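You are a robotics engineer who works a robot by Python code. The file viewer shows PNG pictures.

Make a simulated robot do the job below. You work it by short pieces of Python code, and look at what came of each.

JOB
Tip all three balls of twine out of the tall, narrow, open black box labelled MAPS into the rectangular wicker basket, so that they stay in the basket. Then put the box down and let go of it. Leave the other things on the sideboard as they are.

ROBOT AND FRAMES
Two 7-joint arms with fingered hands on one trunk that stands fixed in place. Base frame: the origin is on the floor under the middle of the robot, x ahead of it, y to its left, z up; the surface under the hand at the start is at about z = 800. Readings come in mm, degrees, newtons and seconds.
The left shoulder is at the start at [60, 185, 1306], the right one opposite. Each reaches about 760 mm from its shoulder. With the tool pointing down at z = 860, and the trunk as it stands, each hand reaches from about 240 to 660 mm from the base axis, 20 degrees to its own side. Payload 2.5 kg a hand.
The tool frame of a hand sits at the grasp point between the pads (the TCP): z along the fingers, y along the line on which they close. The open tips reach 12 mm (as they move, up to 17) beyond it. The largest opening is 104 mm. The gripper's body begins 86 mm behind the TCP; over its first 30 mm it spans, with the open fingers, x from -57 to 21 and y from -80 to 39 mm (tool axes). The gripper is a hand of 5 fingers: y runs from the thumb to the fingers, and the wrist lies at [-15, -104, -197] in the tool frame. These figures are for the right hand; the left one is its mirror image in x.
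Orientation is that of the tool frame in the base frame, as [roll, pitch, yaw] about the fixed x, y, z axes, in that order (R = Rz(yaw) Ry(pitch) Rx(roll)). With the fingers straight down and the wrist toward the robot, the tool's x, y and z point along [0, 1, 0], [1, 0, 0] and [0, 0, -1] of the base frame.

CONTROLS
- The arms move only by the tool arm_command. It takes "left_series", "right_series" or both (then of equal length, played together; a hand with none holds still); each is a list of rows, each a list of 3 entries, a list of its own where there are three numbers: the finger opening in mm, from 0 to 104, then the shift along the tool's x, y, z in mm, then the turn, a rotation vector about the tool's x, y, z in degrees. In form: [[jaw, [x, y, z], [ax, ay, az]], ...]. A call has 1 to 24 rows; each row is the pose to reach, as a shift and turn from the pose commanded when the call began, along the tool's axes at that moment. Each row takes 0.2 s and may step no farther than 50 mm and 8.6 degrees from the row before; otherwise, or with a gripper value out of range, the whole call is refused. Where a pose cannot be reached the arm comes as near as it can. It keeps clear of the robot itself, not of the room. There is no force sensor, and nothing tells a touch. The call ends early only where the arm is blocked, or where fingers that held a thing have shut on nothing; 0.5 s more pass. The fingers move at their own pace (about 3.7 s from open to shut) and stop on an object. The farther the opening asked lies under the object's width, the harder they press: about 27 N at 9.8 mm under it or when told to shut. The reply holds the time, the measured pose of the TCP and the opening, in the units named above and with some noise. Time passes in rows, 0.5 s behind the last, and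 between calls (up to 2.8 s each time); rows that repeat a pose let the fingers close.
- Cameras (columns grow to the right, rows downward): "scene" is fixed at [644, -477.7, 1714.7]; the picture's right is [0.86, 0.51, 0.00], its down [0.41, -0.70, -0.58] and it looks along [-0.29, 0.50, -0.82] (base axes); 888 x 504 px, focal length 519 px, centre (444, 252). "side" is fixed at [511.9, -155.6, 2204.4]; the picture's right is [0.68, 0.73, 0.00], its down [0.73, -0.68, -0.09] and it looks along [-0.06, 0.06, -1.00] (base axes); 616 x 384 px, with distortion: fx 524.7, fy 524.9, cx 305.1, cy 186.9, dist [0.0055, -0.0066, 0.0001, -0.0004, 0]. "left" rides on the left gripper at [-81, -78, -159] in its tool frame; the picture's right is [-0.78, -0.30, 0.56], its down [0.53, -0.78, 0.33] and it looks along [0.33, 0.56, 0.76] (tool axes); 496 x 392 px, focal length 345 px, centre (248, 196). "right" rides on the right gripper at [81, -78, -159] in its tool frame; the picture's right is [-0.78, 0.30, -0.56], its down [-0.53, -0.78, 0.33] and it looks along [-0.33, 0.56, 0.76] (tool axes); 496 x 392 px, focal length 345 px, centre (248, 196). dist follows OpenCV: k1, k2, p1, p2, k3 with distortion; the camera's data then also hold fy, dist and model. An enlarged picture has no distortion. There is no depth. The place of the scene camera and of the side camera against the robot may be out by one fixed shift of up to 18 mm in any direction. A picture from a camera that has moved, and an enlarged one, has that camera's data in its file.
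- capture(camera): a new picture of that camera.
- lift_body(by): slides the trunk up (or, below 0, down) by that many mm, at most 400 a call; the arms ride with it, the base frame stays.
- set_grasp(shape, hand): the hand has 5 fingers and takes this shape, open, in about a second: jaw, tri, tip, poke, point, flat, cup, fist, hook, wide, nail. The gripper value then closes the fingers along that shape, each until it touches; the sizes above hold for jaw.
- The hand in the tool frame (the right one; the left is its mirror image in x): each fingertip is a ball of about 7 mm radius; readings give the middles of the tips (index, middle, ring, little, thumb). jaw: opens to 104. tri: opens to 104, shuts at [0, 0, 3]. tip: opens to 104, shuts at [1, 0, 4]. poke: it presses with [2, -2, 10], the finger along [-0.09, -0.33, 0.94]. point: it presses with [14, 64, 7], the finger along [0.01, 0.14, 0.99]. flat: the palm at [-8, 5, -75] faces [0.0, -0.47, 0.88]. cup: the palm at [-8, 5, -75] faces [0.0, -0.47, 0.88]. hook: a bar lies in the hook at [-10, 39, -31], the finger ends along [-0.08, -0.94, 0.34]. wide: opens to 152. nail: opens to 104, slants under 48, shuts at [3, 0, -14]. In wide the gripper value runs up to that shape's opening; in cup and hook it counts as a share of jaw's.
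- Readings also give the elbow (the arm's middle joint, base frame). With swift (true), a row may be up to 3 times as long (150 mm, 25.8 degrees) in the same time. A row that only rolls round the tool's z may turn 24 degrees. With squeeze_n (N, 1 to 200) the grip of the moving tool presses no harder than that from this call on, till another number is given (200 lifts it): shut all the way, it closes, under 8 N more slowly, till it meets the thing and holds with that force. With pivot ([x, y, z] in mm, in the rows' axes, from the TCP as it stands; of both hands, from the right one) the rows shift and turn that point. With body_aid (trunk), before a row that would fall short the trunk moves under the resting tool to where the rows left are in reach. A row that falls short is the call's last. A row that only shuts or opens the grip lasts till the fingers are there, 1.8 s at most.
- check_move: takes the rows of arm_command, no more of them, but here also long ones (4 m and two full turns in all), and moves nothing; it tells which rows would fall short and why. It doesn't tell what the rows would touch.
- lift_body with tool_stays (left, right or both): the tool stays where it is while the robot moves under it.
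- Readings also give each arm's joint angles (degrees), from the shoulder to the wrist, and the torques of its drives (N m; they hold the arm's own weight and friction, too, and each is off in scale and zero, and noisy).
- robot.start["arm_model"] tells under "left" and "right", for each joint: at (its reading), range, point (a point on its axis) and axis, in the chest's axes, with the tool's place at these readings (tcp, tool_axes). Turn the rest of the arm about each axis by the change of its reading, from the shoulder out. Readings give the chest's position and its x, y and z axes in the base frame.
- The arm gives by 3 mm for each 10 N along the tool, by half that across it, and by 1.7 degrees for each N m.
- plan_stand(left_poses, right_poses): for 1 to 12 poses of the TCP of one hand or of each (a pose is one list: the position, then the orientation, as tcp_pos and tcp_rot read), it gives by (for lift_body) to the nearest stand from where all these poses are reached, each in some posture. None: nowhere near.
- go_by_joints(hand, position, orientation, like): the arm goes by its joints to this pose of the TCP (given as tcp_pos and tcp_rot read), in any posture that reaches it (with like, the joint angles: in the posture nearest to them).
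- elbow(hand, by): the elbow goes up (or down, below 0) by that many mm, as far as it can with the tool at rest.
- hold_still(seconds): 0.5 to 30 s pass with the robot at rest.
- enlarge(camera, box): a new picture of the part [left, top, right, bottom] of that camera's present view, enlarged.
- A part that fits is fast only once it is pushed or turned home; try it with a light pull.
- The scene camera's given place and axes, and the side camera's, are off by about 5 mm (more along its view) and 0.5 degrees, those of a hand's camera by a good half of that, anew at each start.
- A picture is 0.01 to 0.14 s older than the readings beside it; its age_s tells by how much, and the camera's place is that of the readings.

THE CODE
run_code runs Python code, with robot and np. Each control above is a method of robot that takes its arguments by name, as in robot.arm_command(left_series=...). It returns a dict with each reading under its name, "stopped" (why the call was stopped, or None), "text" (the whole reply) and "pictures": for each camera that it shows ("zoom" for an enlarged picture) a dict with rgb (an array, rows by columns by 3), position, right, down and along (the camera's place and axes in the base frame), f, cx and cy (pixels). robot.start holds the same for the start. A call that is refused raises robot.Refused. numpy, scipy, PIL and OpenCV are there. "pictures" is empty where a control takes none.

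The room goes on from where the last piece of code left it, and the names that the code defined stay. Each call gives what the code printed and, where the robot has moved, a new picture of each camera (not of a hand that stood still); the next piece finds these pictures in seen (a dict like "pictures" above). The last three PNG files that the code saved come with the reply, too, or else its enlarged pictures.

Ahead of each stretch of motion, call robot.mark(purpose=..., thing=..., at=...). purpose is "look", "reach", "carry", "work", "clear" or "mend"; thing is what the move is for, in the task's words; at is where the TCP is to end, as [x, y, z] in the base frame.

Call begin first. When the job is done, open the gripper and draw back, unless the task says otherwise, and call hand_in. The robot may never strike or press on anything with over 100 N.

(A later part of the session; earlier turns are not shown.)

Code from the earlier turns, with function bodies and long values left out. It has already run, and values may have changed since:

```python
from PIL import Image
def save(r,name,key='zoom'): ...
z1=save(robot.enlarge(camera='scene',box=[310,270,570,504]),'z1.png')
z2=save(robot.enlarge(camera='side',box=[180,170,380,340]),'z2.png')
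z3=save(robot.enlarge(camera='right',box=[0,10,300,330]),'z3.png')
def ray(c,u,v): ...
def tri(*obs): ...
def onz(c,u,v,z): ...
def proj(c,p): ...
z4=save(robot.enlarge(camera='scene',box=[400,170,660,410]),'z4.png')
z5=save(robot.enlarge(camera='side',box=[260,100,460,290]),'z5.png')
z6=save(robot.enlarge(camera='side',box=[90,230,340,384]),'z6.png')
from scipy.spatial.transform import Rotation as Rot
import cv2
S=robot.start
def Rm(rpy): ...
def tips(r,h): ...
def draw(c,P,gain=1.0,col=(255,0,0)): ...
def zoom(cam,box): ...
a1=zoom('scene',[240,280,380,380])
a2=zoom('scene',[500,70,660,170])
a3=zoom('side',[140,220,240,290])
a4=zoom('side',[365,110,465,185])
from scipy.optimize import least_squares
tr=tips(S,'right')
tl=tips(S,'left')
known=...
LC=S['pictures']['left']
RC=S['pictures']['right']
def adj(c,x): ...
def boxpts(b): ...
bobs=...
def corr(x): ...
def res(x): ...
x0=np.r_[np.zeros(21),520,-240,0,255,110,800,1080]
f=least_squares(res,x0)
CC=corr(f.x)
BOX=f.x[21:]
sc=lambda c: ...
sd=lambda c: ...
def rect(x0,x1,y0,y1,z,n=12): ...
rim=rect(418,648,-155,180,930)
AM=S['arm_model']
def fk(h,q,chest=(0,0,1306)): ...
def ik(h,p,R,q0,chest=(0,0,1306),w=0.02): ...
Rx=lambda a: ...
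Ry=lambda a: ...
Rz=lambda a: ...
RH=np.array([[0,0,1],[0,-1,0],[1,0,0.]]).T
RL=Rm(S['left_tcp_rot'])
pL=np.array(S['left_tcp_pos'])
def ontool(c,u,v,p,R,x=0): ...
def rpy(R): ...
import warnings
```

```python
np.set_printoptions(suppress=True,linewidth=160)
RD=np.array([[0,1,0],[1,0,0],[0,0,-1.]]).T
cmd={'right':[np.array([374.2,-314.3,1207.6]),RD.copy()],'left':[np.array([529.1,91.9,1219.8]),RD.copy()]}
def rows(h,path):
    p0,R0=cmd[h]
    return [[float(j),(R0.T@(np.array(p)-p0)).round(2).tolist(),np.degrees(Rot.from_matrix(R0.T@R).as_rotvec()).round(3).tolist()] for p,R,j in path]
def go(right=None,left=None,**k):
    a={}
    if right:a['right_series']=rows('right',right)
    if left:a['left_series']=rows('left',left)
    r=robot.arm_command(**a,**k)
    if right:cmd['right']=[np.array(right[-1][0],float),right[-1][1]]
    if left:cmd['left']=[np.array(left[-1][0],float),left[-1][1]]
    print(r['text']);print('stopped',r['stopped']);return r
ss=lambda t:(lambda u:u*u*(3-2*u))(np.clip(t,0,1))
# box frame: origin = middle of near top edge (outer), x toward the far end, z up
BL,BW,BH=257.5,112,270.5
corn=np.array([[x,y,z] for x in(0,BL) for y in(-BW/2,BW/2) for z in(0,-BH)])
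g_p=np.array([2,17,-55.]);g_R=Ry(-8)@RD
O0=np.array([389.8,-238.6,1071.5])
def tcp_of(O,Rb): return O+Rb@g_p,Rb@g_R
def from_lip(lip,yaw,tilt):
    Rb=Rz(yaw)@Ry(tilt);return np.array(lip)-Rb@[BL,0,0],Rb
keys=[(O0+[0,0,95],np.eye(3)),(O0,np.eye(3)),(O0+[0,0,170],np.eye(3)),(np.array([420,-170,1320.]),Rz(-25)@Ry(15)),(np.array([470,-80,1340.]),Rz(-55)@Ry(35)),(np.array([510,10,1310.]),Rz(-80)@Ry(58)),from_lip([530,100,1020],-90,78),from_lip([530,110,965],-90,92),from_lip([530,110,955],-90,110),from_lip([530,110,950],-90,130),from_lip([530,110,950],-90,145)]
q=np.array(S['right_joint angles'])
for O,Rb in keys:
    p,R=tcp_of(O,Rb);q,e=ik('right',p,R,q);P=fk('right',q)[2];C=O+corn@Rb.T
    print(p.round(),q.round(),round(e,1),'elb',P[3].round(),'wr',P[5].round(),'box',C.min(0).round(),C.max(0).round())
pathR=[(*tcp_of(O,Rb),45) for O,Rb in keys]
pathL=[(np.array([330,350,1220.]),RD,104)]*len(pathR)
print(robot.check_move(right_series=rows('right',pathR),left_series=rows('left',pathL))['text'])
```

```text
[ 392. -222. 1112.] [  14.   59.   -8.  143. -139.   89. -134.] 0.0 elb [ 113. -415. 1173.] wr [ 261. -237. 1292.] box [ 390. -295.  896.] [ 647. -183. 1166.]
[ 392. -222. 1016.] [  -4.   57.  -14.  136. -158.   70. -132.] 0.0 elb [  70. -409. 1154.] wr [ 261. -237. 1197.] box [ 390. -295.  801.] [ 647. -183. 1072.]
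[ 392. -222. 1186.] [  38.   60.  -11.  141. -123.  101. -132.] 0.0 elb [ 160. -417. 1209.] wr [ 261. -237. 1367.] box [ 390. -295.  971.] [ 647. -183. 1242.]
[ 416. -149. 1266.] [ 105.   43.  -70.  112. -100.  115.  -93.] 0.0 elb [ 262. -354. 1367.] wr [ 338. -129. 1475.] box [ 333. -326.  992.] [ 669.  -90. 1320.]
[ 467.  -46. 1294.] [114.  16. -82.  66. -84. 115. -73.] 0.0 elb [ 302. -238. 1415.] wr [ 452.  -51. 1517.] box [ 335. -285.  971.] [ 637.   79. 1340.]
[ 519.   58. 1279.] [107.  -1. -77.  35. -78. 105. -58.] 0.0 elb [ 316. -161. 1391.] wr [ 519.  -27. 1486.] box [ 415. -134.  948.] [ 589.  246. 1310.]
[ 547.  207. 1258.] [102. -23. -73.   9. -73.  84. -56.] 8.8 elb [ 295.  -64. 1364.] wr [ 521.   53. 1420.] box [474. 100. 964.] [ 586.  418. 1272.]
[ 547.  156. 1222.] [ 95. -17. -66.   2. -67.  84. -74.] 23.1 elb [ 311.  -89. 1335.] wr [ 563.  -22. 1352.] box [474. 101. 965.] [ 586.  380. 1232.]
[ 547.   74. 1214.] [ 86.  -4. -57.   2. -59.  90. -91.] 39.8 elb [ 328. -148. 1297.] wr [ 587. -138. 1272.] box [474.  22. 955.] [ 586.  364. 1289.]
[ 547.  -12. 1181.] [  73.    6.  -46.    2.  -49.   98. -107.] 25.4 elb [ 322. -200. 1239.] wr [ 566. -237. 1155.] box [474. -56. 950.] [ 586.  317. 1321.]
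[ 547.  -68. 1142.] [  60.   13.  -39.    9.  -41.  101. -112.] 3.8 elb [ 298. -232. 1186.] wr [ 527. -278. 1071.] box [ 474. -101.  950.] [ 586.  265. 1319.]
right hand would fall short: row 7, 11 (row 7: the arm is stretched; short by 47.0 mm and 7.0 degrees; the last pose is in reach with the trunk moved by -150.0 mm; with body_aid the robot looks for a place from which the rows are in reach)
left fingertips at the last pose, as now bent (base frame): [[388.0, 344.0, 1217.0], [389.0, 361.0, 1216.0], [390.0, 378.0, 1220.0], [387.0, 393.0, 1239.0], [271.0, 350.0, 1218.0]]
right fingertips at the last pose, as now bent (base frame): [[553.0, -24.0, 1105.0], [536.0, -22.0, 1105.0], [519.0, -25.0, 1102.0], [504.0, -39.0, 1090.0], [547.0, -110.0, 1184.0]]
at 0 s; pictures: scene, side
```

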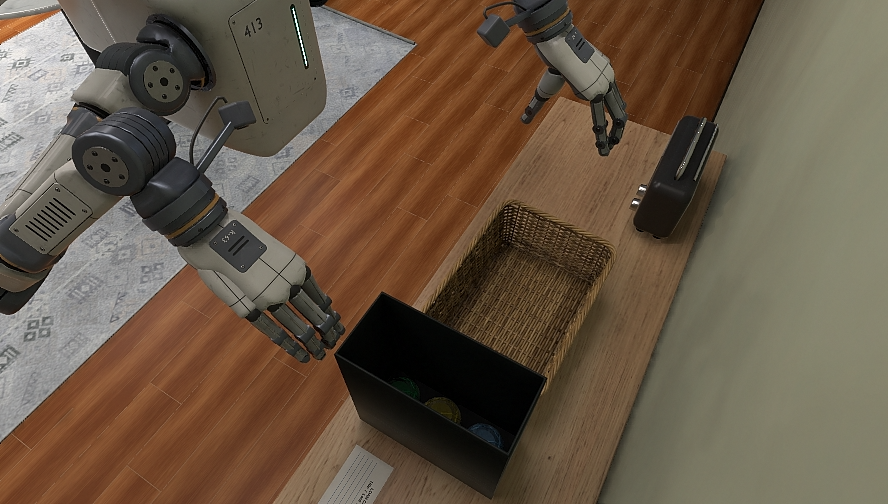

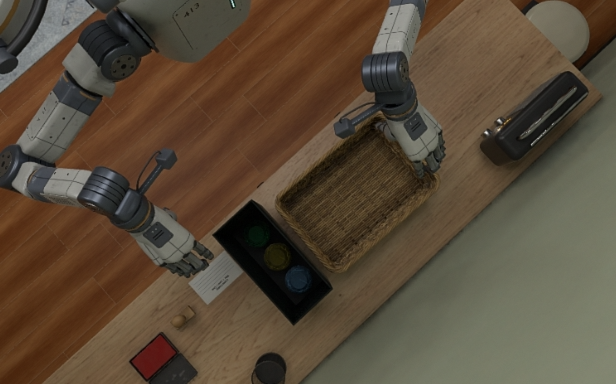

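```python
from scipy.interpolate import PchipInterpolator,CubicSpline
def Rbox(yaw,tilt,lean): return Rz(yaw)@Rx(lean)@Ry(tilt)
cen=np.array([BL/2,0,-BH/2])
def lipkey(lip,yaw,tilt,lean):
    Rb=Rbox(yaw,tilt,lean);O=np.array(lip)-Rb@[BL,0,0];return np.r_[O+Rb@cen,yaw,tilt,lean]
def pose(k):
    Rb=Rbox(*k[3:]);return k[:3]-Rb@cen,Rb
K=[np.r_[O0+cen+[0,0,95],0,0,0],np.r_[O0+cen,0,0,0],np.r_[O0+cen+[0,-5,90],0,3,0],np.r_[O0+cen+[0,0,195],-8,12,1],np.r_[510,-140,1160,-35,30,7],np.r_[500,20,1165,-68,52,11],lipkey([515,85,1040],-92,74,11),lipkey([522,95,975],-96,92,11),lipkey([522,95,960],-96,110,11),lipkey([522,95,955],-96,130,11),lipkey([522,95,955],-96,145,11)]
for cz in(1306,1376):
    q=np.array(S['right_joint angles']);print(cz)
    for k in K:
        O,Rb=pose(k);p,R=tcp_of(O,Rb);q,e=ik('right',p,R,q,(0,0,cz));P=fk('right',q,(0,0,cz))[2];C=O+corn@Rb.T
        print(p.round(),q.round(),round(e,1),'elb',P[3].round(),'wr',P[5].round(),'box',C.min(0).round(),C.max(0).round())
pathR=[(*tcp_of(*pose(k)),45) for k in K]
pathL=[(np.array([310,360,1220.]),RD,104)]*len(pathR)
print(robot.check_move(right_series=rows('right',pathR),left_series=rows('left',pathL))['text'])
r1=zoom('scene',[600,100,760,250]);r2=zoom('side',[465,55,615,175])
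Image.fromarray(draw(r1,[],1.4)).save('r1.png');Image.fromarray(draw(r2,[],1.4)).save('r2.png')
r3=zoom('right',[0,130,180,300]);Image.fromarray(draw(r3,[],1.8)).save('r3.png')
```

```text
1306
[ 392. -222. 1112.] [  14.   59.   -8.  143. -139.   89. -134.] 0.0 elb [ 113. -415. 1173.] wr [ 261. -237. 1292.] box [ 390. -295.  896.] [ 647. -183. 1166.]
[ 392. -222. 1016.] [  -4.   57.  -14.  136. -158.   70. -132.] 0.0 elb [  70. -409. 1154.] wr [ 261. -237. 1197.] box [ 390. -295.  801.] [ 647. -183. 1072.]
[ 396. -227. 1113.] [  19.   62.  -11.  139. -134.   89. -133.] 0.0 elb [ 122. -421. 1188.] wr [ 275. -242. 1300.] box [ 383. -300.  884.] [ 654. -188. 1168.]
[ 414. -209. 1236.] [  73.   52.  -37.  121. -112.  115. -123.] 0.0 elb [ 232. -392. 1272.] wr [ 322. -214. 1440.] box [ 358. -317.  971.] [ 679. -160. 1291.]
[ 453.  -99. 1294.] [105.  31. -67.  87. -95. 115. -90.] 0.0 elb [ 291. -307. 1375.] wr [ 411. -121. 1512.] box [ 335. -294.  973.] [ 685.   14. 1347.]
[ 484.   29. 1315.] [105.  11. -64.  64. -89. 109. -56.] 0.0 elb [ 317. -221. 1384.] wr [ 455.  -49. 1522.] box [ 376. -172.  973.] [ 624.  212. 1357.]
[ 492.  209. 1269.] [ 95.  -6. -65.  61. -96.  83. -24.] 0.0 elb [ 325. -138. 1338.] wr [ 439.   73. 1439.] box [415.  83. 956.] [ 593.  419. 1294.]
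[ 495.  144. 1231.] [ 76.  17. -61.  88. -99.  66. -24.] 0.0 elb [ 318. -245. 1250.] wr [ 437.  -36. 1350.] box [418.  85. 964.] [ 603.  370. 1248.]
[ 486.   63. 1217.] [ 55.  32. -47.  97. -84.  56. -47.] 0.0 elb [ 261. -317. 1182.] wr [ 437. -148. 1275.] box [412.   6. 949.] [ 586.  355. 1299.]
[ 482.  -24. 1185.] [ 33.  32. -27.  86. -61.  65. -84.] 0.0 elb [ 202. -321. 1120.] wr [ 447. -244. 1167.] box [401. -71. 944.] [ 577.  310. 1330.]
[ 484.  -80. 1146.] [  31.   25.  -19.   62.  -49.   83. -106.] 0.0 elb [ 202. -294. 1103.] wr [ 461. -289. 1072.] box [ 391. -118.  944.] [ 577.  259. 1328.]
1376
[ 392. -222. 1112.] [  -2.   54.   -9.  139. -154.   77. -137.] 0.0 elb [  75. -401. 1214.] wr [ 261. -237. 1292.] box [ 390. -295.  896.] [ 647. -183. 1166.]
[ 392. -222. 1016.] [ -15.   27.   -0.  126. -164.   64. -163.] 6.3 elb [  17. -309. 1139.] wr [ 263. -244. 1199.] box [ 390. -295.  801.] [ 647. -183. 1072.]
[ 396. -227. 1113.] [   1.   35.    0.  136. -154.   89. -156.] 0.0 elb [  82. -341. 1156.] wr [ 275. -242. 1300.] box [ 383. -300.  884.] [ 654. -188. 1168.]
[ 414. -209. 1236.] [  49.   47.  -23.  127. -128.  115. -129.] 0.0 elb [ 216. -377. 1266.] wr [ 322. -214. 1440.] box [ 358. -317.  971.] [ 679. -160. 1291.]
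[ 453.  -99. 1294.] [  89.   32.  -59.   97. -105.  115.  -87.] 0.0 elb [ 297. -315. 1380.] wr [ 411. -121. 1512.] box [ 335. -294.  973.] [ 685.   14. 1347.]
[ 484.   29. 1315.] [  90.   13.  -56.   76. -101.  110.  -53.] 0.0 elb [ 327. -230. 1385.] wr [ 455.  -49. 1522.] box [ 376. -172.  973.] [ 624.  212. 1357.]
[ 492.  209. 1269.] [  79.   -7.  -59.   67. -112.   84.  -25.] 0.0 elb [ 324. -137. 1337.] wr [ 439.   73. 1439.] box [415.  83. 956.] [ 593.  419. 1294.]
[ 495.  144. 1231.] [  60.   13.  -53.   89. -111.   68.  -30.] 0.0 elb [ 296. -232. 1251.] wr [ 437.  -36. 1350.] box [418.  85. 964.] [ 603.  370. 1248.]
[ 486.   63. 1217.] [ 41.  26. -38.  93. -92.  60. -57.] 0.0 elb [ 233. -291. 1197.] wr [ 437. -148. 1275.] box [412.   6. 949.] [ 586.  355. 1299.]
[ 482.  -24. 1185.] [ 27.  23. -20.  75. -68.  72. -94.] 0.0 elb [ 190. -286. 1161.] wr [ 447. -244. 1167.] box [401. -71. 944.] [ 577.  310. 1330.]
[ 484.  -80. 1146.] [  34.   17.  -14.   38.  -58.   94. -119.] 0.0 elb [ 222. -260. 1173.] wr [ 461. -289. 1072.] box [ 391. -118.  944.] [ 577.  259. 1328.]
every row is in reach
left fingertips at the last pose, as now bent (base frame): [[368.0, 354.0, 1217.0], [369.0, 371.0, 1216.0], [370.0, 388.0, 1220.0], [367.0, 403.0, 1239.0], [251.0, 360.0, 1218.0]]
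right fingertips at the last pose, as now bent (base frame): [[501.0, -37.0, 1112.0], [485.0, -34.0, 1108.0], [468.0, -35.0, 1102.0], [455.0, -48.0, 1087.0], [471.0, -121.0, 1188.0]]
at 0 s; pictures: scene, side, r1.png, r2.png, r3.png
```

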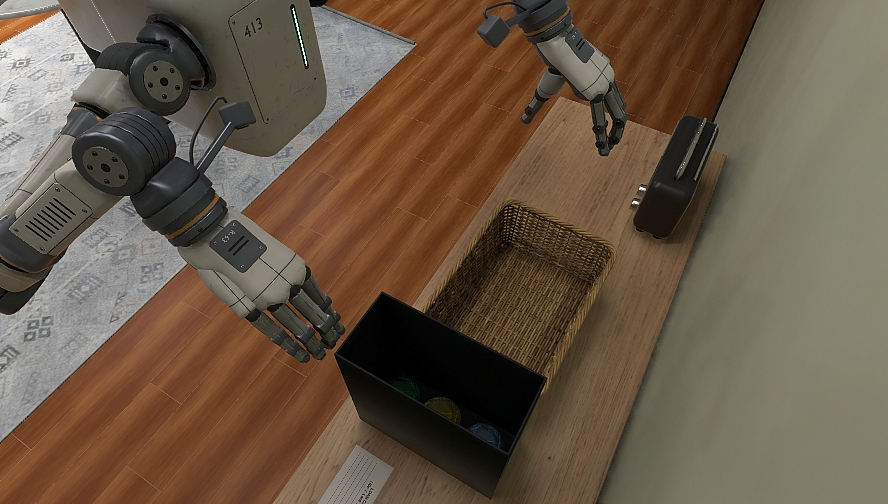

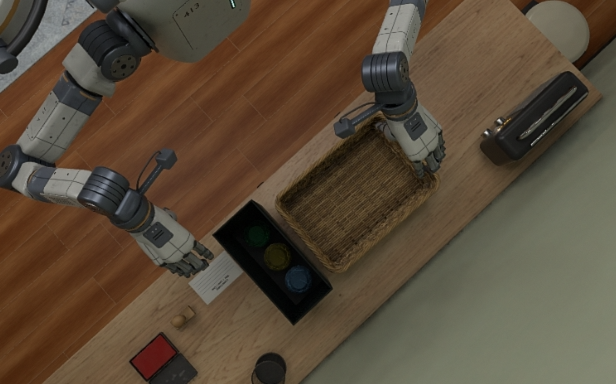

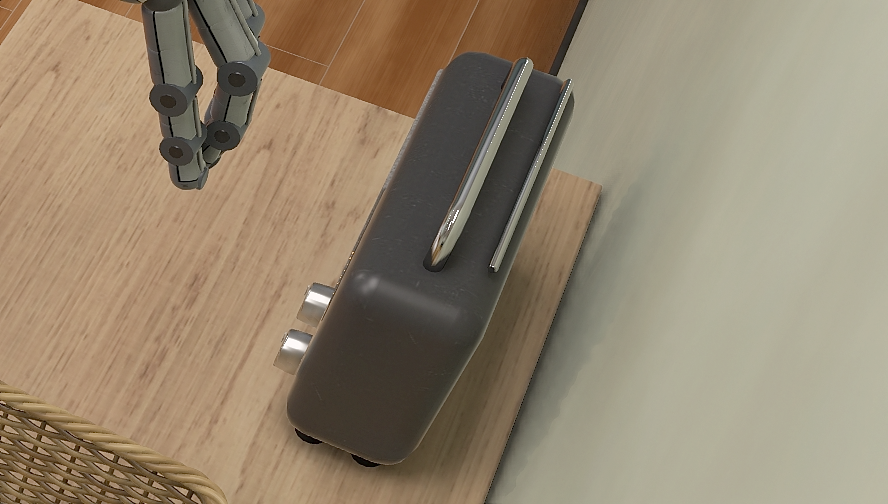

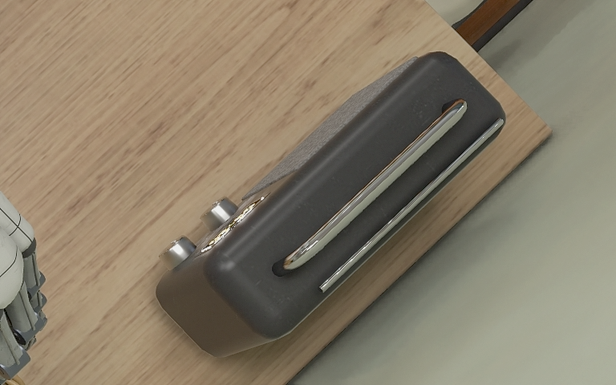

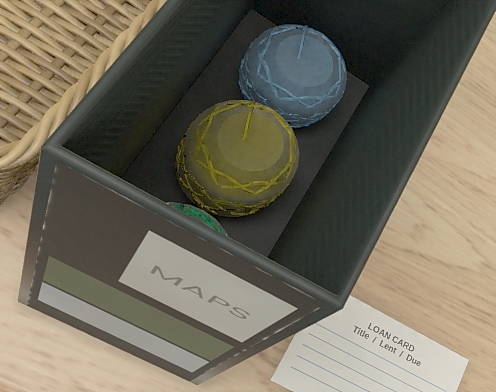

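```python
def line(h,p1,R1,j0,j1,n,ease=ss):
    p0,R0=cmd[h];rv=Rot.from_matrix(R1@R0.T).as_rotvec()
    return [(p0+(np.array(p1)-p0)*ease(i/n),Rot.from_rotvec(rv*ease(i/n)).as_matrix()@R0,j0+(j1-j0)*i/n) for i in range(1,n+1)]
pr=line('right',[391,-221.5,1105],Ry(-8)@RD,104,44,14)
pl=line('left',[295,420,1205],Rz(30)@RD,104,104,14)
c=robot.check_move(right_series=rows('right',pr),left_series=rows('left',pl));print(c['text'])
if 'every row is in reach' in c['text']:
    robot.mark(purpose='reach',thing='black box labelled MAPS',at=[392,-221.5,1016])
    r=go(pr,pl)
    e1=zoom('scene',[280,230,440,380]);e2=zoom('side',[180,170,290,270])
    Image.fromarray(draw(sc(e1),tips(r,'right'),1.5)).save('e1.png');Image.fromarray(draw(sd(e2),tips(r,'right'),1.5)).save('e2.png')
```

```text
every row is in reach
left fingertips at the last pose, as now bent (base frame): [[348.0, 444.0, 1202.0], [340.0, 459.0, 1201.0], [333.0, 474.0, 1205.0], [323.0, 486.0, 1224.0], [244.0, 390.0, 1203.0]]
right fingertips at the last pose, as now bent (base frame): [[449.0, -216.0, 1111.0], [450.0, -233.0, 1110.0], [449.0, -250.0, 1114.0], [445.0, -265.0, 1133.0], [333.0, -222.0, 1096.0]]
clock: 3.3
left_tcp_pos: [295.2, 418.6, 1204.5]
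left_tcp_rot: [179.7, 0.2, 119.9]
left_gripper_width: 104.0
left_shape: jaw
left_fingertips: [[-5.8, 58.0, 2.7], [11.5, 58.0, 3.9], [27.8, 60.2, 0.2], [42.7, 56.2, -19.2], [-0.2, -58.5, 2.1]]
left_joint angles: [73.0, 120.8, -54.9, 130.8, 83.9, -72.6, 46.2]
left_joint torques: [0.76, 2.26, 5.29, -0.69, -0.45, 0.55, -0.21]
left_elbow: [-54.5, 427.5, 1353.2]
right_tcp_pos: [391.1, -220.3, 1107.1]
right_tcp_rot: [172.0, 0.0, 89.9]
right_gripper_width: 43.5
right_shape: jaw
right_fingertips: [[6.1, 27.9, 3.5], [-11.4, 30.3, 3.4], [-27.0, 29.9, -0.3], [-42.7, 31.7, -11.9], [0.1, -28.1, 3.7]]
right_joint angles: [12.9, 61.7, -9.3, 142.7, -139.4, 85.9, -131.4]
right_joint torques: [6.71, 6.72, 3.4, 1.49, -0.75, -0.55, -0.02]
right_elbow: [108.6, -420.0, 1182.0]
left joints allow a turn about the tool's z of: [120.0, -50.0]
right joints allow a turn about the tool's z of: [30.0, -30.0]
trunk travel left (down, up): [-701.0, 239.0]
chest position: [-0.5, -0.1, 1305.0]
chest axes: [[1.0, 0.0, 0.0], [0.0, 1.0, 0.0], [0.0, 0.0, 1.0]]
stopped None
at 3 s; pictures: scene, right, left, side, e1.png, e2.png
```

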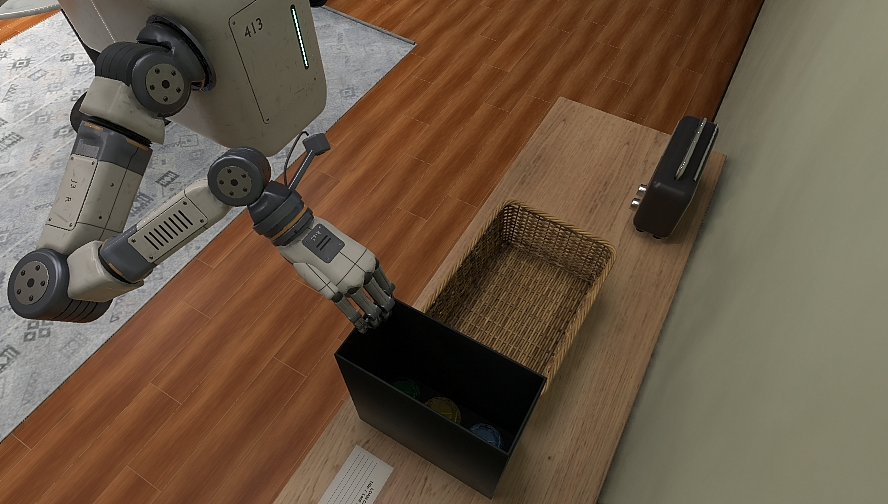

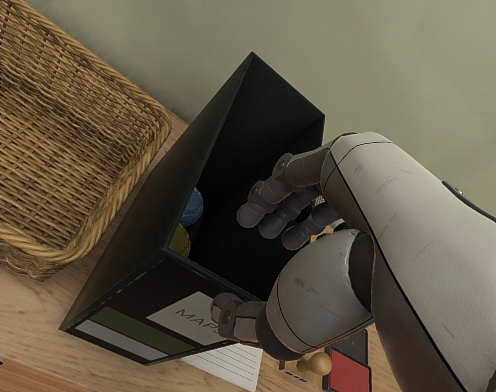

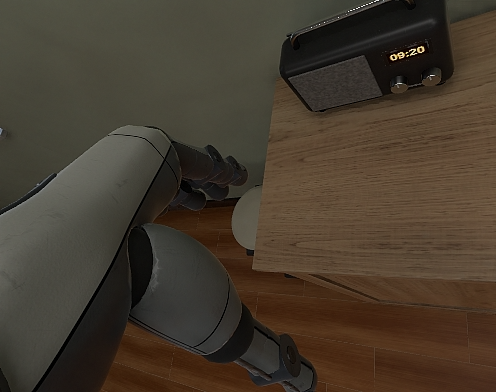

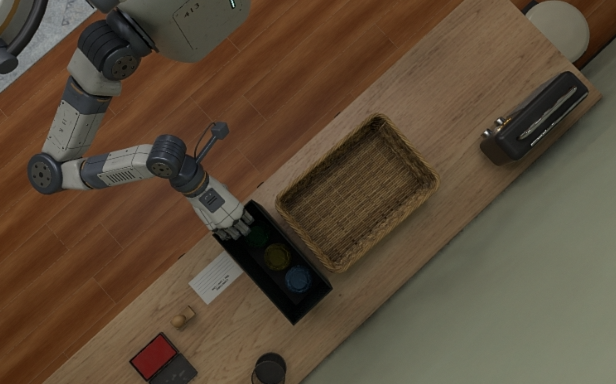

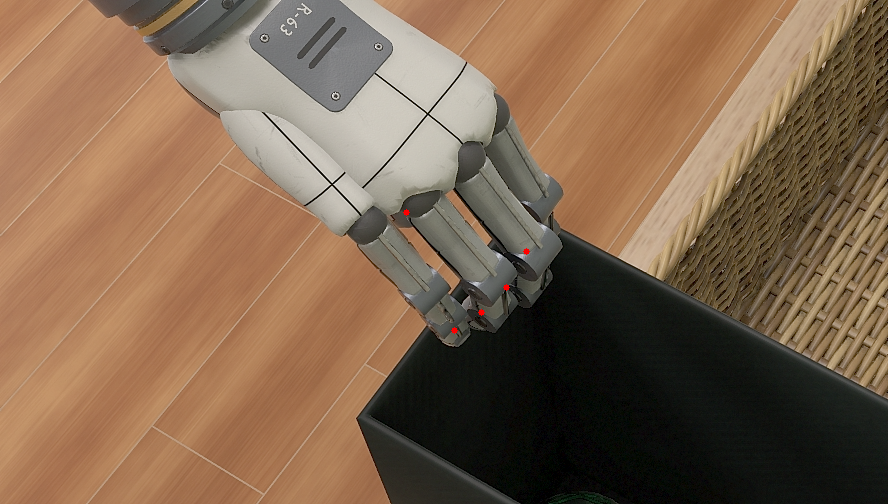

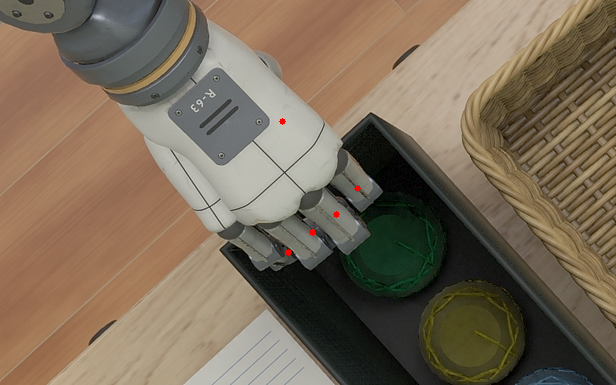

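```python
h1=seen['right']
h1z=zoom('right',[130,120,400,380]);Image.fromarray(draw(h1z,tips(r,'right'),1.8)).save('h1z.png')
B=boxpts(BOX)
im=draw(adj(h1,np.zeros(6)),[],1.7);im=cv2.resize(im,None,fx=2,fy=2,interpolation=cv2.INTER_CUBIC)
for k,p in B.items():
    u,v=proj(h1,p);print(k,round(u,1),round(v,1));cv2.circle(im,(int(2*u),int(2*v)),2,(255,0,0),-1)
Image.fromarray(im).save('h1.png')
print({a:b for a,b in h1.items() if a!='rgb'})
print('A',tri((z3,23,224),(h1,163,248)),'D',tri((z3,202,16),(h1,252,51)),'C',tri((z3,293,92),(h1,326,115)),'Ab',tri((z3,10,307),(h1,59,329)))
s2=zoom('side',[260,100,460,290]);Image.fromarray(draw(sd(s2),rect(420,655,-155,178,933),1.3)).save('s2.png')
```

```text
A 159.7 248.0
Ab 57.9 329.1
B 298.1 326.2
Bb 145.5 366.3
C 324.4 115.5
Cb 207.3 209.2
D 251.7 51.8
Db 150.7 172.8
{'position': array([ 290.3, -138.7, 1252.4]), 'right': array([ 0.2151, -0.7755,  0.5935]), 'down': array([-0.7232, -0.5349, -0.437 ]), 'along': array([ 0.6564, -0.3352, -0.6759]), 'f': 344.8, 'cx': 248.0, 'cy': 196.0, 'age_s': 0.044}
A (array([ 389.9, -183.9, 1073.5]), [0.0, 0.0]) D (array([ 646.2, -183.2, 1072.7]), [0.5, 0.5]) C (array([ 640.4, -293.3, 1076.3]), [0.6, 0.6]) Ab (array([ 389.8, -183.4,  803.3]), [0.2, 0.2])
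at 3 s; pictures: h1z.png, h1.png, s2.png
```

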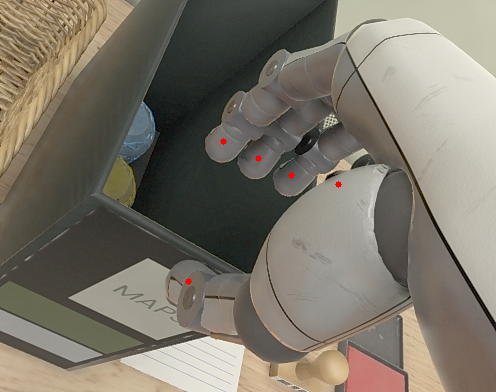

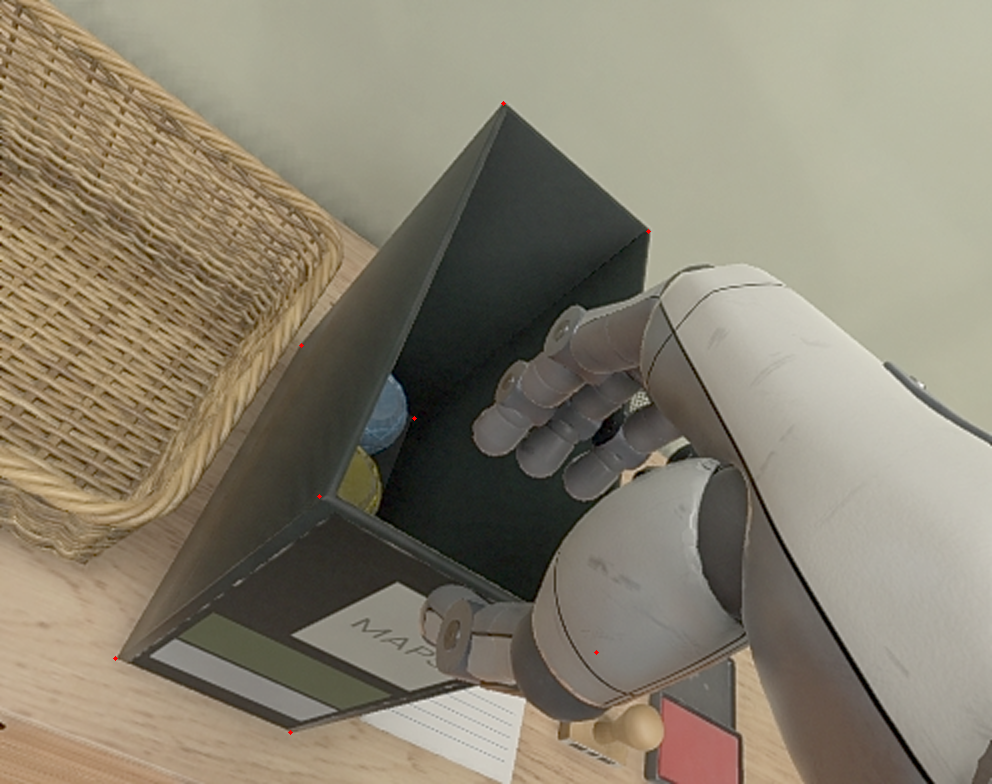

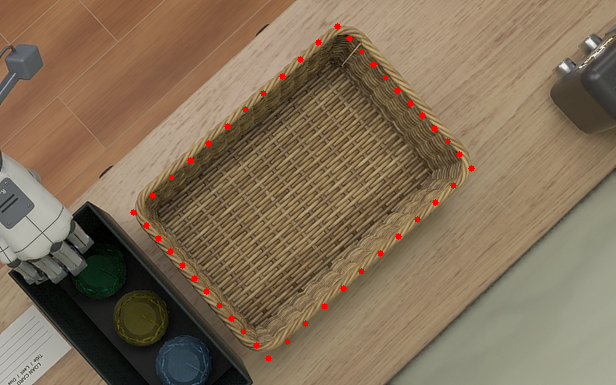

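```python
pR=np.array(r['right_tcp_pos']);RR=Rm(r['right_tcp_rot'])
for n,u,v,xs in [('ip hub',452,635,(7,12)),('mcp',570,660,(0,5,10,15)),('thenar in1',570,535,(-10,0,10)),('thenar in2',640,473,(-10,0,10)),('thenar in3',700,458,(-10,0,10)),('thenar c',640,590,(-10,0,10)),('base',735,540,(-10,0,10)),('idx pip',563,333,(16,)),('idx dip',512,382,(14,)),('palm edge',645,390,(10,20)),('palm',700,450,(10,20))]:
    print(n,[ontool(h1,u/2,v/2,pR,RR,x) for x in xs])
p0=np.array(S['right_tcp_pos']);R0=Rm(S['right_tcp_rot'])
print('start')
for n,u,v,xs in [('ip hub',214,355,(7,12)),('mcp',278,332,(0,5,10,15)),('thenar in1',282,268,(-10,0,10)),('thenar in2',318,238,(-10,0,10))]:
    print(n,[ontool(RC,u,v,p0,R0,x) for x in xs])
```

```text
ip hub [array([  7., -38., -14.]), array([ 12., -41., -24.])]
mcp [array([  0., -42., -50.]), array([  5., -45., -57.]), array([ 10., -47., -63.]), array([ 15., -49., -70.])]
thenar in1 [array([-10.,  -6., -25.]), array([  0., -14., -39.]), array([ 10., -22., -54.])]
thenar in2 [array([-10.,   7., -46.]), array([  0.,  -3., -58.]), array([ 10., -12., -71.])]
thenar in3 [array([-10.,   5., -65.]), array([  0.,  -4., -75.]), array([ 10., -13., -85.])]
thenar c [array([-10., -24., -54.]), array([  0., -30., -65.]), array([ 10., -36., -77.])]
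base [array([-10., -17., -77.]), array([  0., -24., -85.]), array([ 10., -31., -94.])]
idx pip [array([ 16.,  38., -36.])]
idx dip [array([ 14.,  33., -12.])]
palm edge [array([ 10.,   9., -67.]), array([ 20.,  -3., -79.])]
palm [array([ 10., -12., -85.]), array([ 20., -21., -95.])]
start
ip hub [array([  7., -54., -14.]), array([ 12., -55., -24.])]
mcp [array([  0., -42., -45.]), array([  5., -44., -52.]), array([ 10., -46., -59.]), array([ 15., -49., -66.])]
thenar in1 [array([-10.,  -4., -21.]), array([  0., -12., -36.]), array([ 10., -20., -51.])]
thenar in2 [array([-10.,   7., -44.]), array([  0.,  -2., -57.]), array([ 10., -11., -69.])]
at 3 s; pictures: none, as the robot has not moved
```

```python
for n,a,b in [('little mcp',(366,226),(230,229)),('ring mcp',(421,200),(266,222)),('mid mcp',(468,157),(311,196)),('idx mcp',(497,112),(338,160)),('little pip',(428,292),(262,255)),('ring pip',(490,280),(311,252)),('mid pip',(537,254),(350,232)),('idx pip',(543,197),(370,190))]:
    p,e=tri((sc(e1),*a),(sd(e2),*b));print(n,(RR.T@(p-pR)).round(0),p,e)
```

```text
little mcp [-49.  19. -82.] [ 398.9 -269.4 1191. ] [0.3, 0.3]
ring mcp [-33.  30. -83.] [ 409.6 -253.1 1193.7] [0.7, 0.7]
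mid mcp [ -9.  34. -81.] [ 413.9 -229.  1192. ] [0.6, 0.6]
idx mcp [ 13.  30. -79.] [ 410.  -206.9 1189.2] [0.1, 0.1]
little pip [-49.  34. -49.] [ 417.5 -269.  1160. ] [1.4, 1.4]
ring pip [-30.  47. -40.] [ 432.  -250.8 1153.2] [0.4, 0.4]
mid pip [ -9.  51. -31.] [ 437.5 -229.7 1144.8] [0.5, 0.5]
idx pip [ 12.  41. -34.] [ 427.4 -208.  1146.2] [0.7, 0.7]
at 3 s; pictures: none, as the robot has not moved
```

```python
robot.mark(purpose='reach',thing='black box labelled MAPS',at=[392,-221,1011])
r=go(line('right',[391.7,-221.3,1010.5],Ry(-8)@RD,44,26,9))
h2=zoom('right',[150,100,450,380]);Image.fromarray(draw(h2,tips(r,'right'),1.8)).save('h2.png')
e1=zoom('scene',[300,260,460,410]);e2=zoom('side',[190,175,300,275])
Image.fromarray(draw(sc(e1),B.values(),1.6)).save('e1.png');Image.fromarray(draw(sd(e2),B.values(),1.6)).save('e2.png')
```

```text
clock: 5.6
left_tcp_pos: [295.5, 418.6, 1204.8]
left_tcp_rot: [179.7, 0.1, 119.9]
left_gripper_width: 104.0
left_shape: jaw
left_fingertips: [[-5.8, 58.0, 2.7], [11.5, 58.0, 3.9], [27.8, 60.2, 0.2], [42.7, 56.2, -19.2], [-0.2, -58.5, 2.1]]
left_joint angles: [72.9, 120.8, -55.0, 130.9, 83.7, -72.5, 46.3]
left_joint torques: [0.84, 2.85, 5.03, -0.39, -0.43, 0.65, -0.1]
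left_elbow: [-54.8, 425.5, 1354.5]
right_tcp_pos: [391.6, -221.2, 1010.1]
right_tcp_rot: [172.0, 0.0, 89.9]
right_gripper_width: 26.8
right_shape: jaw
right_fingertips: [[5.2, 17.1, 3.4], [-11.1, 21.6, 2.9], [-26.8, 20.3, -0.2], [-43.2, 23.1, -11.6], [1.8, -16.2, 1.8]]
right_joint angles: [-3.8, 57.5, -15.4, 135.8, -159.0, 69.3, -131.1]
right_joint torques: [5.54, 5.4, 3.33, 3.24, -0.79, -0.59, 0.0]
right_elbow: [68.6, -409.5, 1157.1]
right joints allow a turn about the tool's z of: [0.0, -30.0]
trunk travel left (down, up): [-701.0, 239.0]
chest position: [-0.9, 0.0, 1307.1]
chest axes: [[1.0, 0.0, 0.0], [0.0, 1.0, 0.0], [0.0, 0.0, 1.0]]
stopped None
at 6 s; pictures: scene, right, side, h2.png, e1.png, e2.png
```

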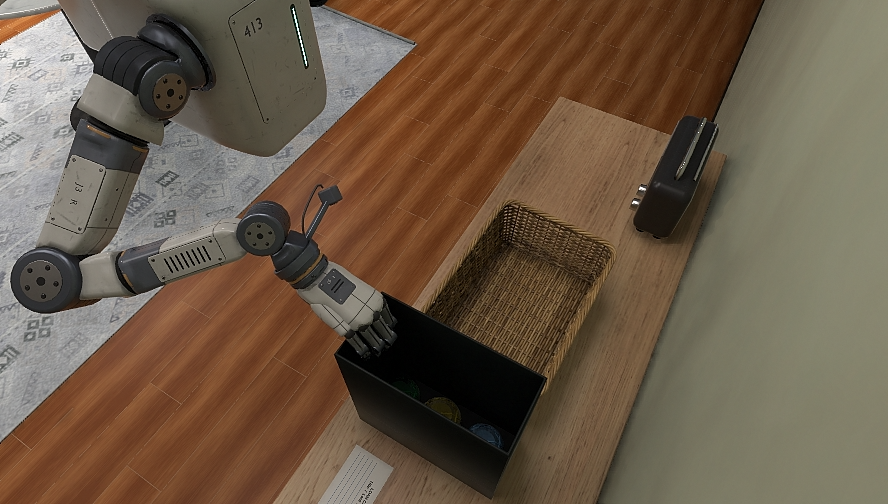

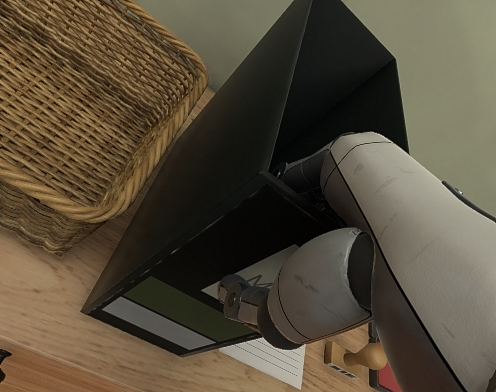

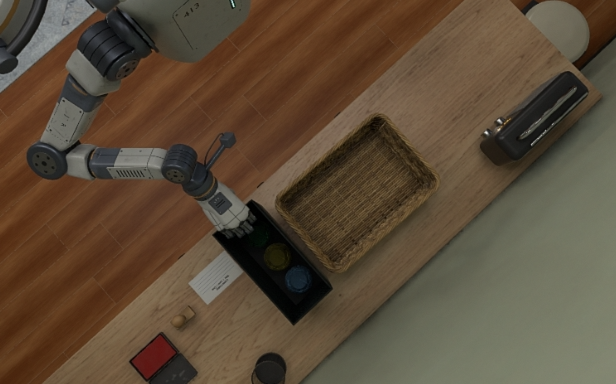

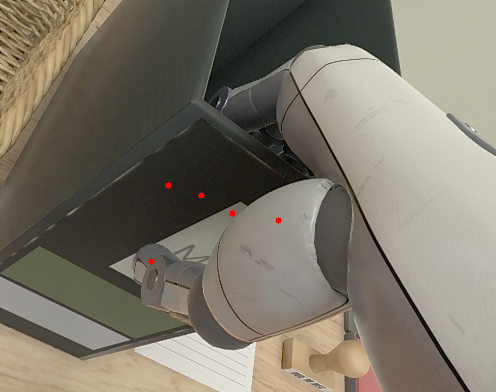

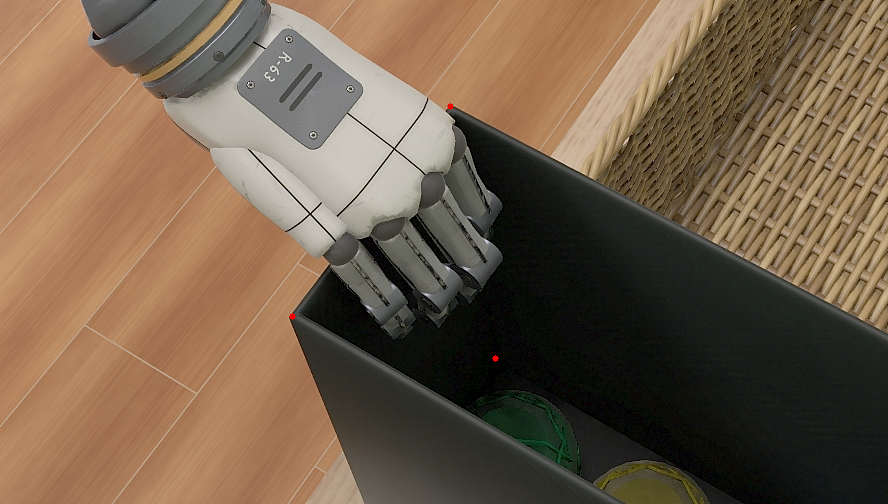

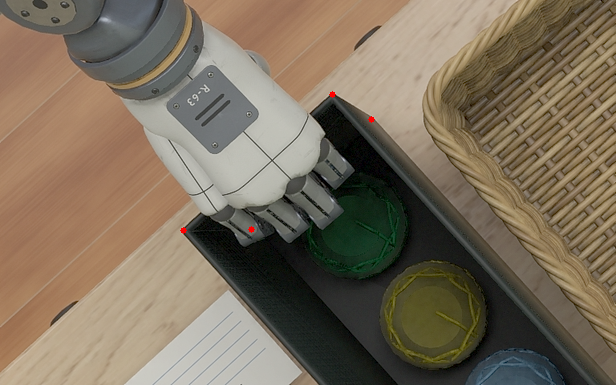

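```python
robot.mark(purpose='reach',thing='black box labelled MAPS',at=[391.7,-221.3,1005.5])
Rg=Ry(-8)@RD;pg=np.array([391.5,-221.3,1005.5])
r=go([(pg+[0,0,2],Rg,21),(pg,Rg,15),(pg,Rg,0),(pg,Rg,0)])
r_grasp=r
h3=robot.capture(camera='right')['pictures']['right']
Image.fromarray(cv2.resize(draw(h3,B.values(),1.7),None,fx=2,fy=2,interpolation=cv2.INTER_CUBIC)).save('h3.png')
e1=zoom('scene',[300,260,460,410]);Image.fromarray(draw(sc(e1),B.values(),1.6)).save('e1.png')
```

```text
clock: 8.0
left_tcp_pos: [295.6, 418.6, 1204.7]
left_tcp_rot: [179.7, 0.1, 119.9]
left_gripper_width: 104.0
left_shape: jaw
left_fingertips: [[-5.8, 58.0, 2.7], [11.5, 58.0, 3.9], [27.8, 60.2, 0.2], [42.7, 56.2, -19.2], [-0.2, -58.5, 2.1]]
left_joint angles: [72.9, 120.8, -55.0, 130.9, 83.7, -72.6, 46.3]
left_joint torques: [0.63, 2.89, 4.95, -0.24, -0.43, 0.6, -0.13]
left_elbow: [-54.8, 425.5, 1354.5]
right_tcp_pos: [391.3, -221.3, 1005.3]
right_tcp_rot: [172.2, 0.0, 90.3]
right_gripper_width: 4.6
right_shape: jaw
right_fingertips: [[4.8, 6.4, 1.8], [-10.2, 5.9, 3.8], [-27.1, 5.6, 0.1], [-43.5, 7.5, -12.9], [0.9, -6.4, 1.1]]
right_joint angles: [-4.3, 57.4, -15.8, 135.1, -159.5, 68.1, -131.3]
right_joint torques: [6.96, 6.45, 3.65, 3.22, -0.92, -0.47, 0.1]
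right_elbow: [67.5, -410.5, 1152.8]
right joints allow a turn about the tool's z of: [0.0, -30.0]
trunk travel left (down, up): [-701.0, 239.0]
chest position: [-0.8, 0.0, 1307.1]
chest axes: [[1.0, 0.0, -0.0001], [0.0, 1.0, 0.0], [0.0001, 0.0, 1.0]]
stopped None
at 8 s; pictures: scene, right, side, h3.png, e1.png
```

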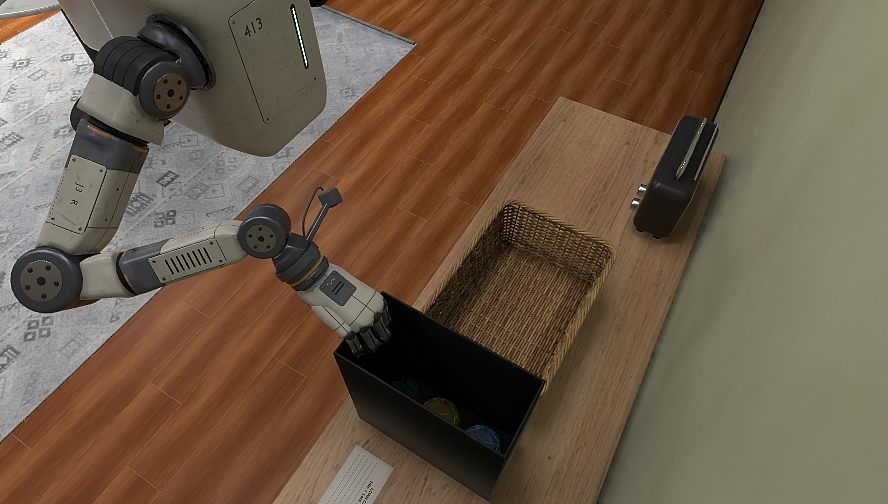

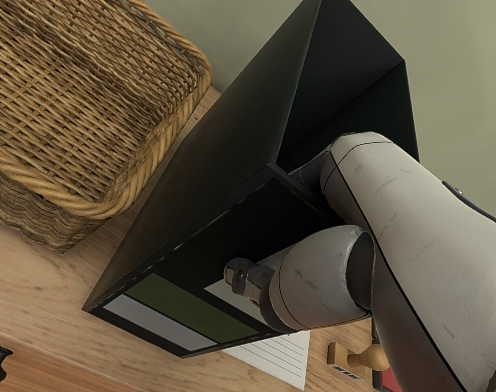

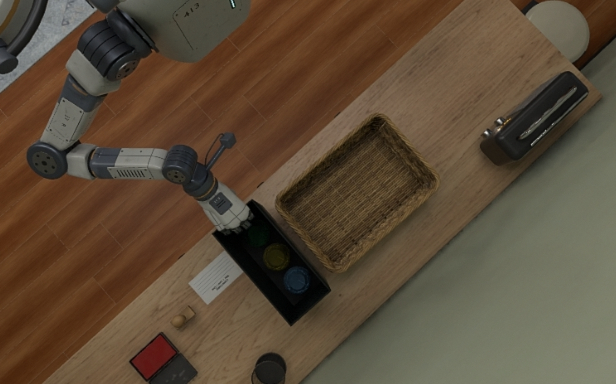

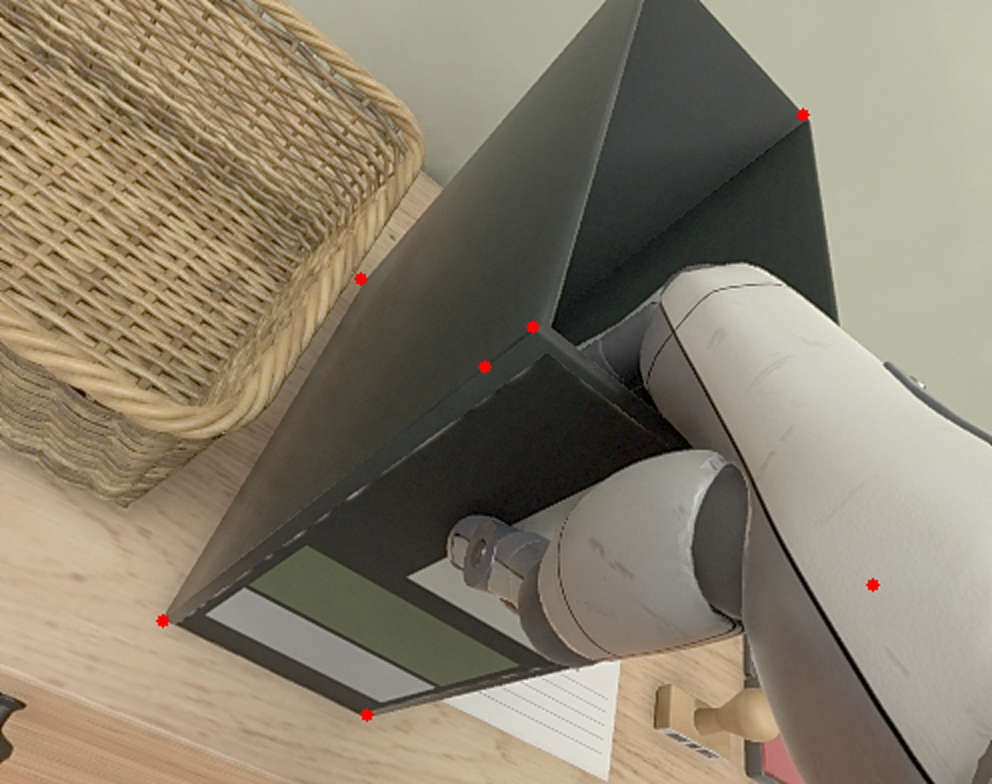

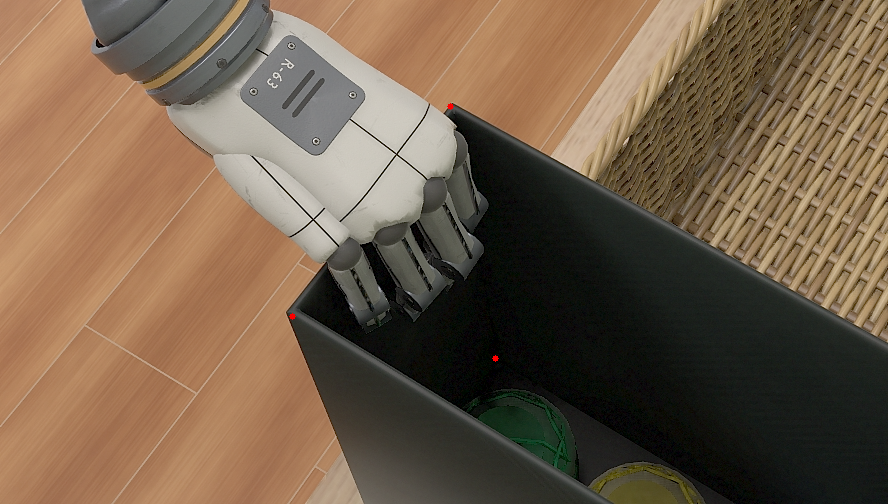

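```python
robot.mark(purpose='carry',thing='black box labelled MAPS',at=[492,200,1260])
r=go(line('right',pg+[3,-2,60],Rg,0,0,8))
def look(bs=None,bd=None,g=1.6):
    global hc,es,ed
    hc=robot.capture(camera='right')['pictures']['right']
    Image.fromarray(cv2.resize(draw(hc,[],1.7),None,fx=2,fy=2,interpolation=cv2.INTER_CUBIC)).save('hc.png')
    es=sc(zoom('scene',bs));ed=sd(zoom('side',bd))
    Image.fromarray(draw(es,[],g)).save('es.png');Image.fromarray(draw(ed,[],g)).save('ed.png')
look([290,240,590,504],[180,170,380,340])
```

```text
clock: 10.0
left_tcp_pos: [296.8, 420.4, 1205.6]
left_tcp_rot: [179.7, 0.1, 119.9]
left_gripper_width: 104.0
left_shape: jaw
left_fingertips: [[-5.8, 58.0, 2.7], [11.5, 58.0, 3.9], [27.8, 60.2, 0.2], [42.7, 56.2, -19.2], [-0.2, -58.5, 2.1]]
left_joint angles: [72.9, 120.8, -55.1, 130.9, 83.7, -72.5, 46.3]
left_joint torques: [1.09, 2.53, 4.81, -0.35, -0.45, 0.72, -0.1]
left_elbow: [-54.8, 425.5, 1354.5]
right_tcp_pos: [394.0, -224.5, 1065.5]
right_tcp_rot: [172.4, -0.1, 89.9]
right_gripper_width: 3.8
right_shape: jaw
right_fingertips: [[7.5, 7.8, 2.0], [-8.4, 5.1, 3.8], [-28.1, 3.9, -0.8], [-41.1, 5.9, -13.1], [1.4, -6.4, 0.5]]
right_joint angles: [4.4, 60.6, -11.1, 140.0, -147.4, 78.2, -131.8]
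right_joint torques: [8.71, 7.21, 4.92, 3.27, -1.66, -1.27, -0.06]
right_elbow: [90.5, -418.7, 1171.6]
right joints allow a turn about the tool's z of: [40.0, -30.0]
trunk travel left (down, up): [-701.0, 239.0]
chest position: [-0.5, -0.2, 1307.4]
chest axes: [[1.0, 0.0, -0.0004], [0.0, 1.0, 0.0002], [0.0004, -0.0002, 1.0]]
stopped None
at 10 s; pictures: scene, right, side, hc.png, es.png, ed.png
```

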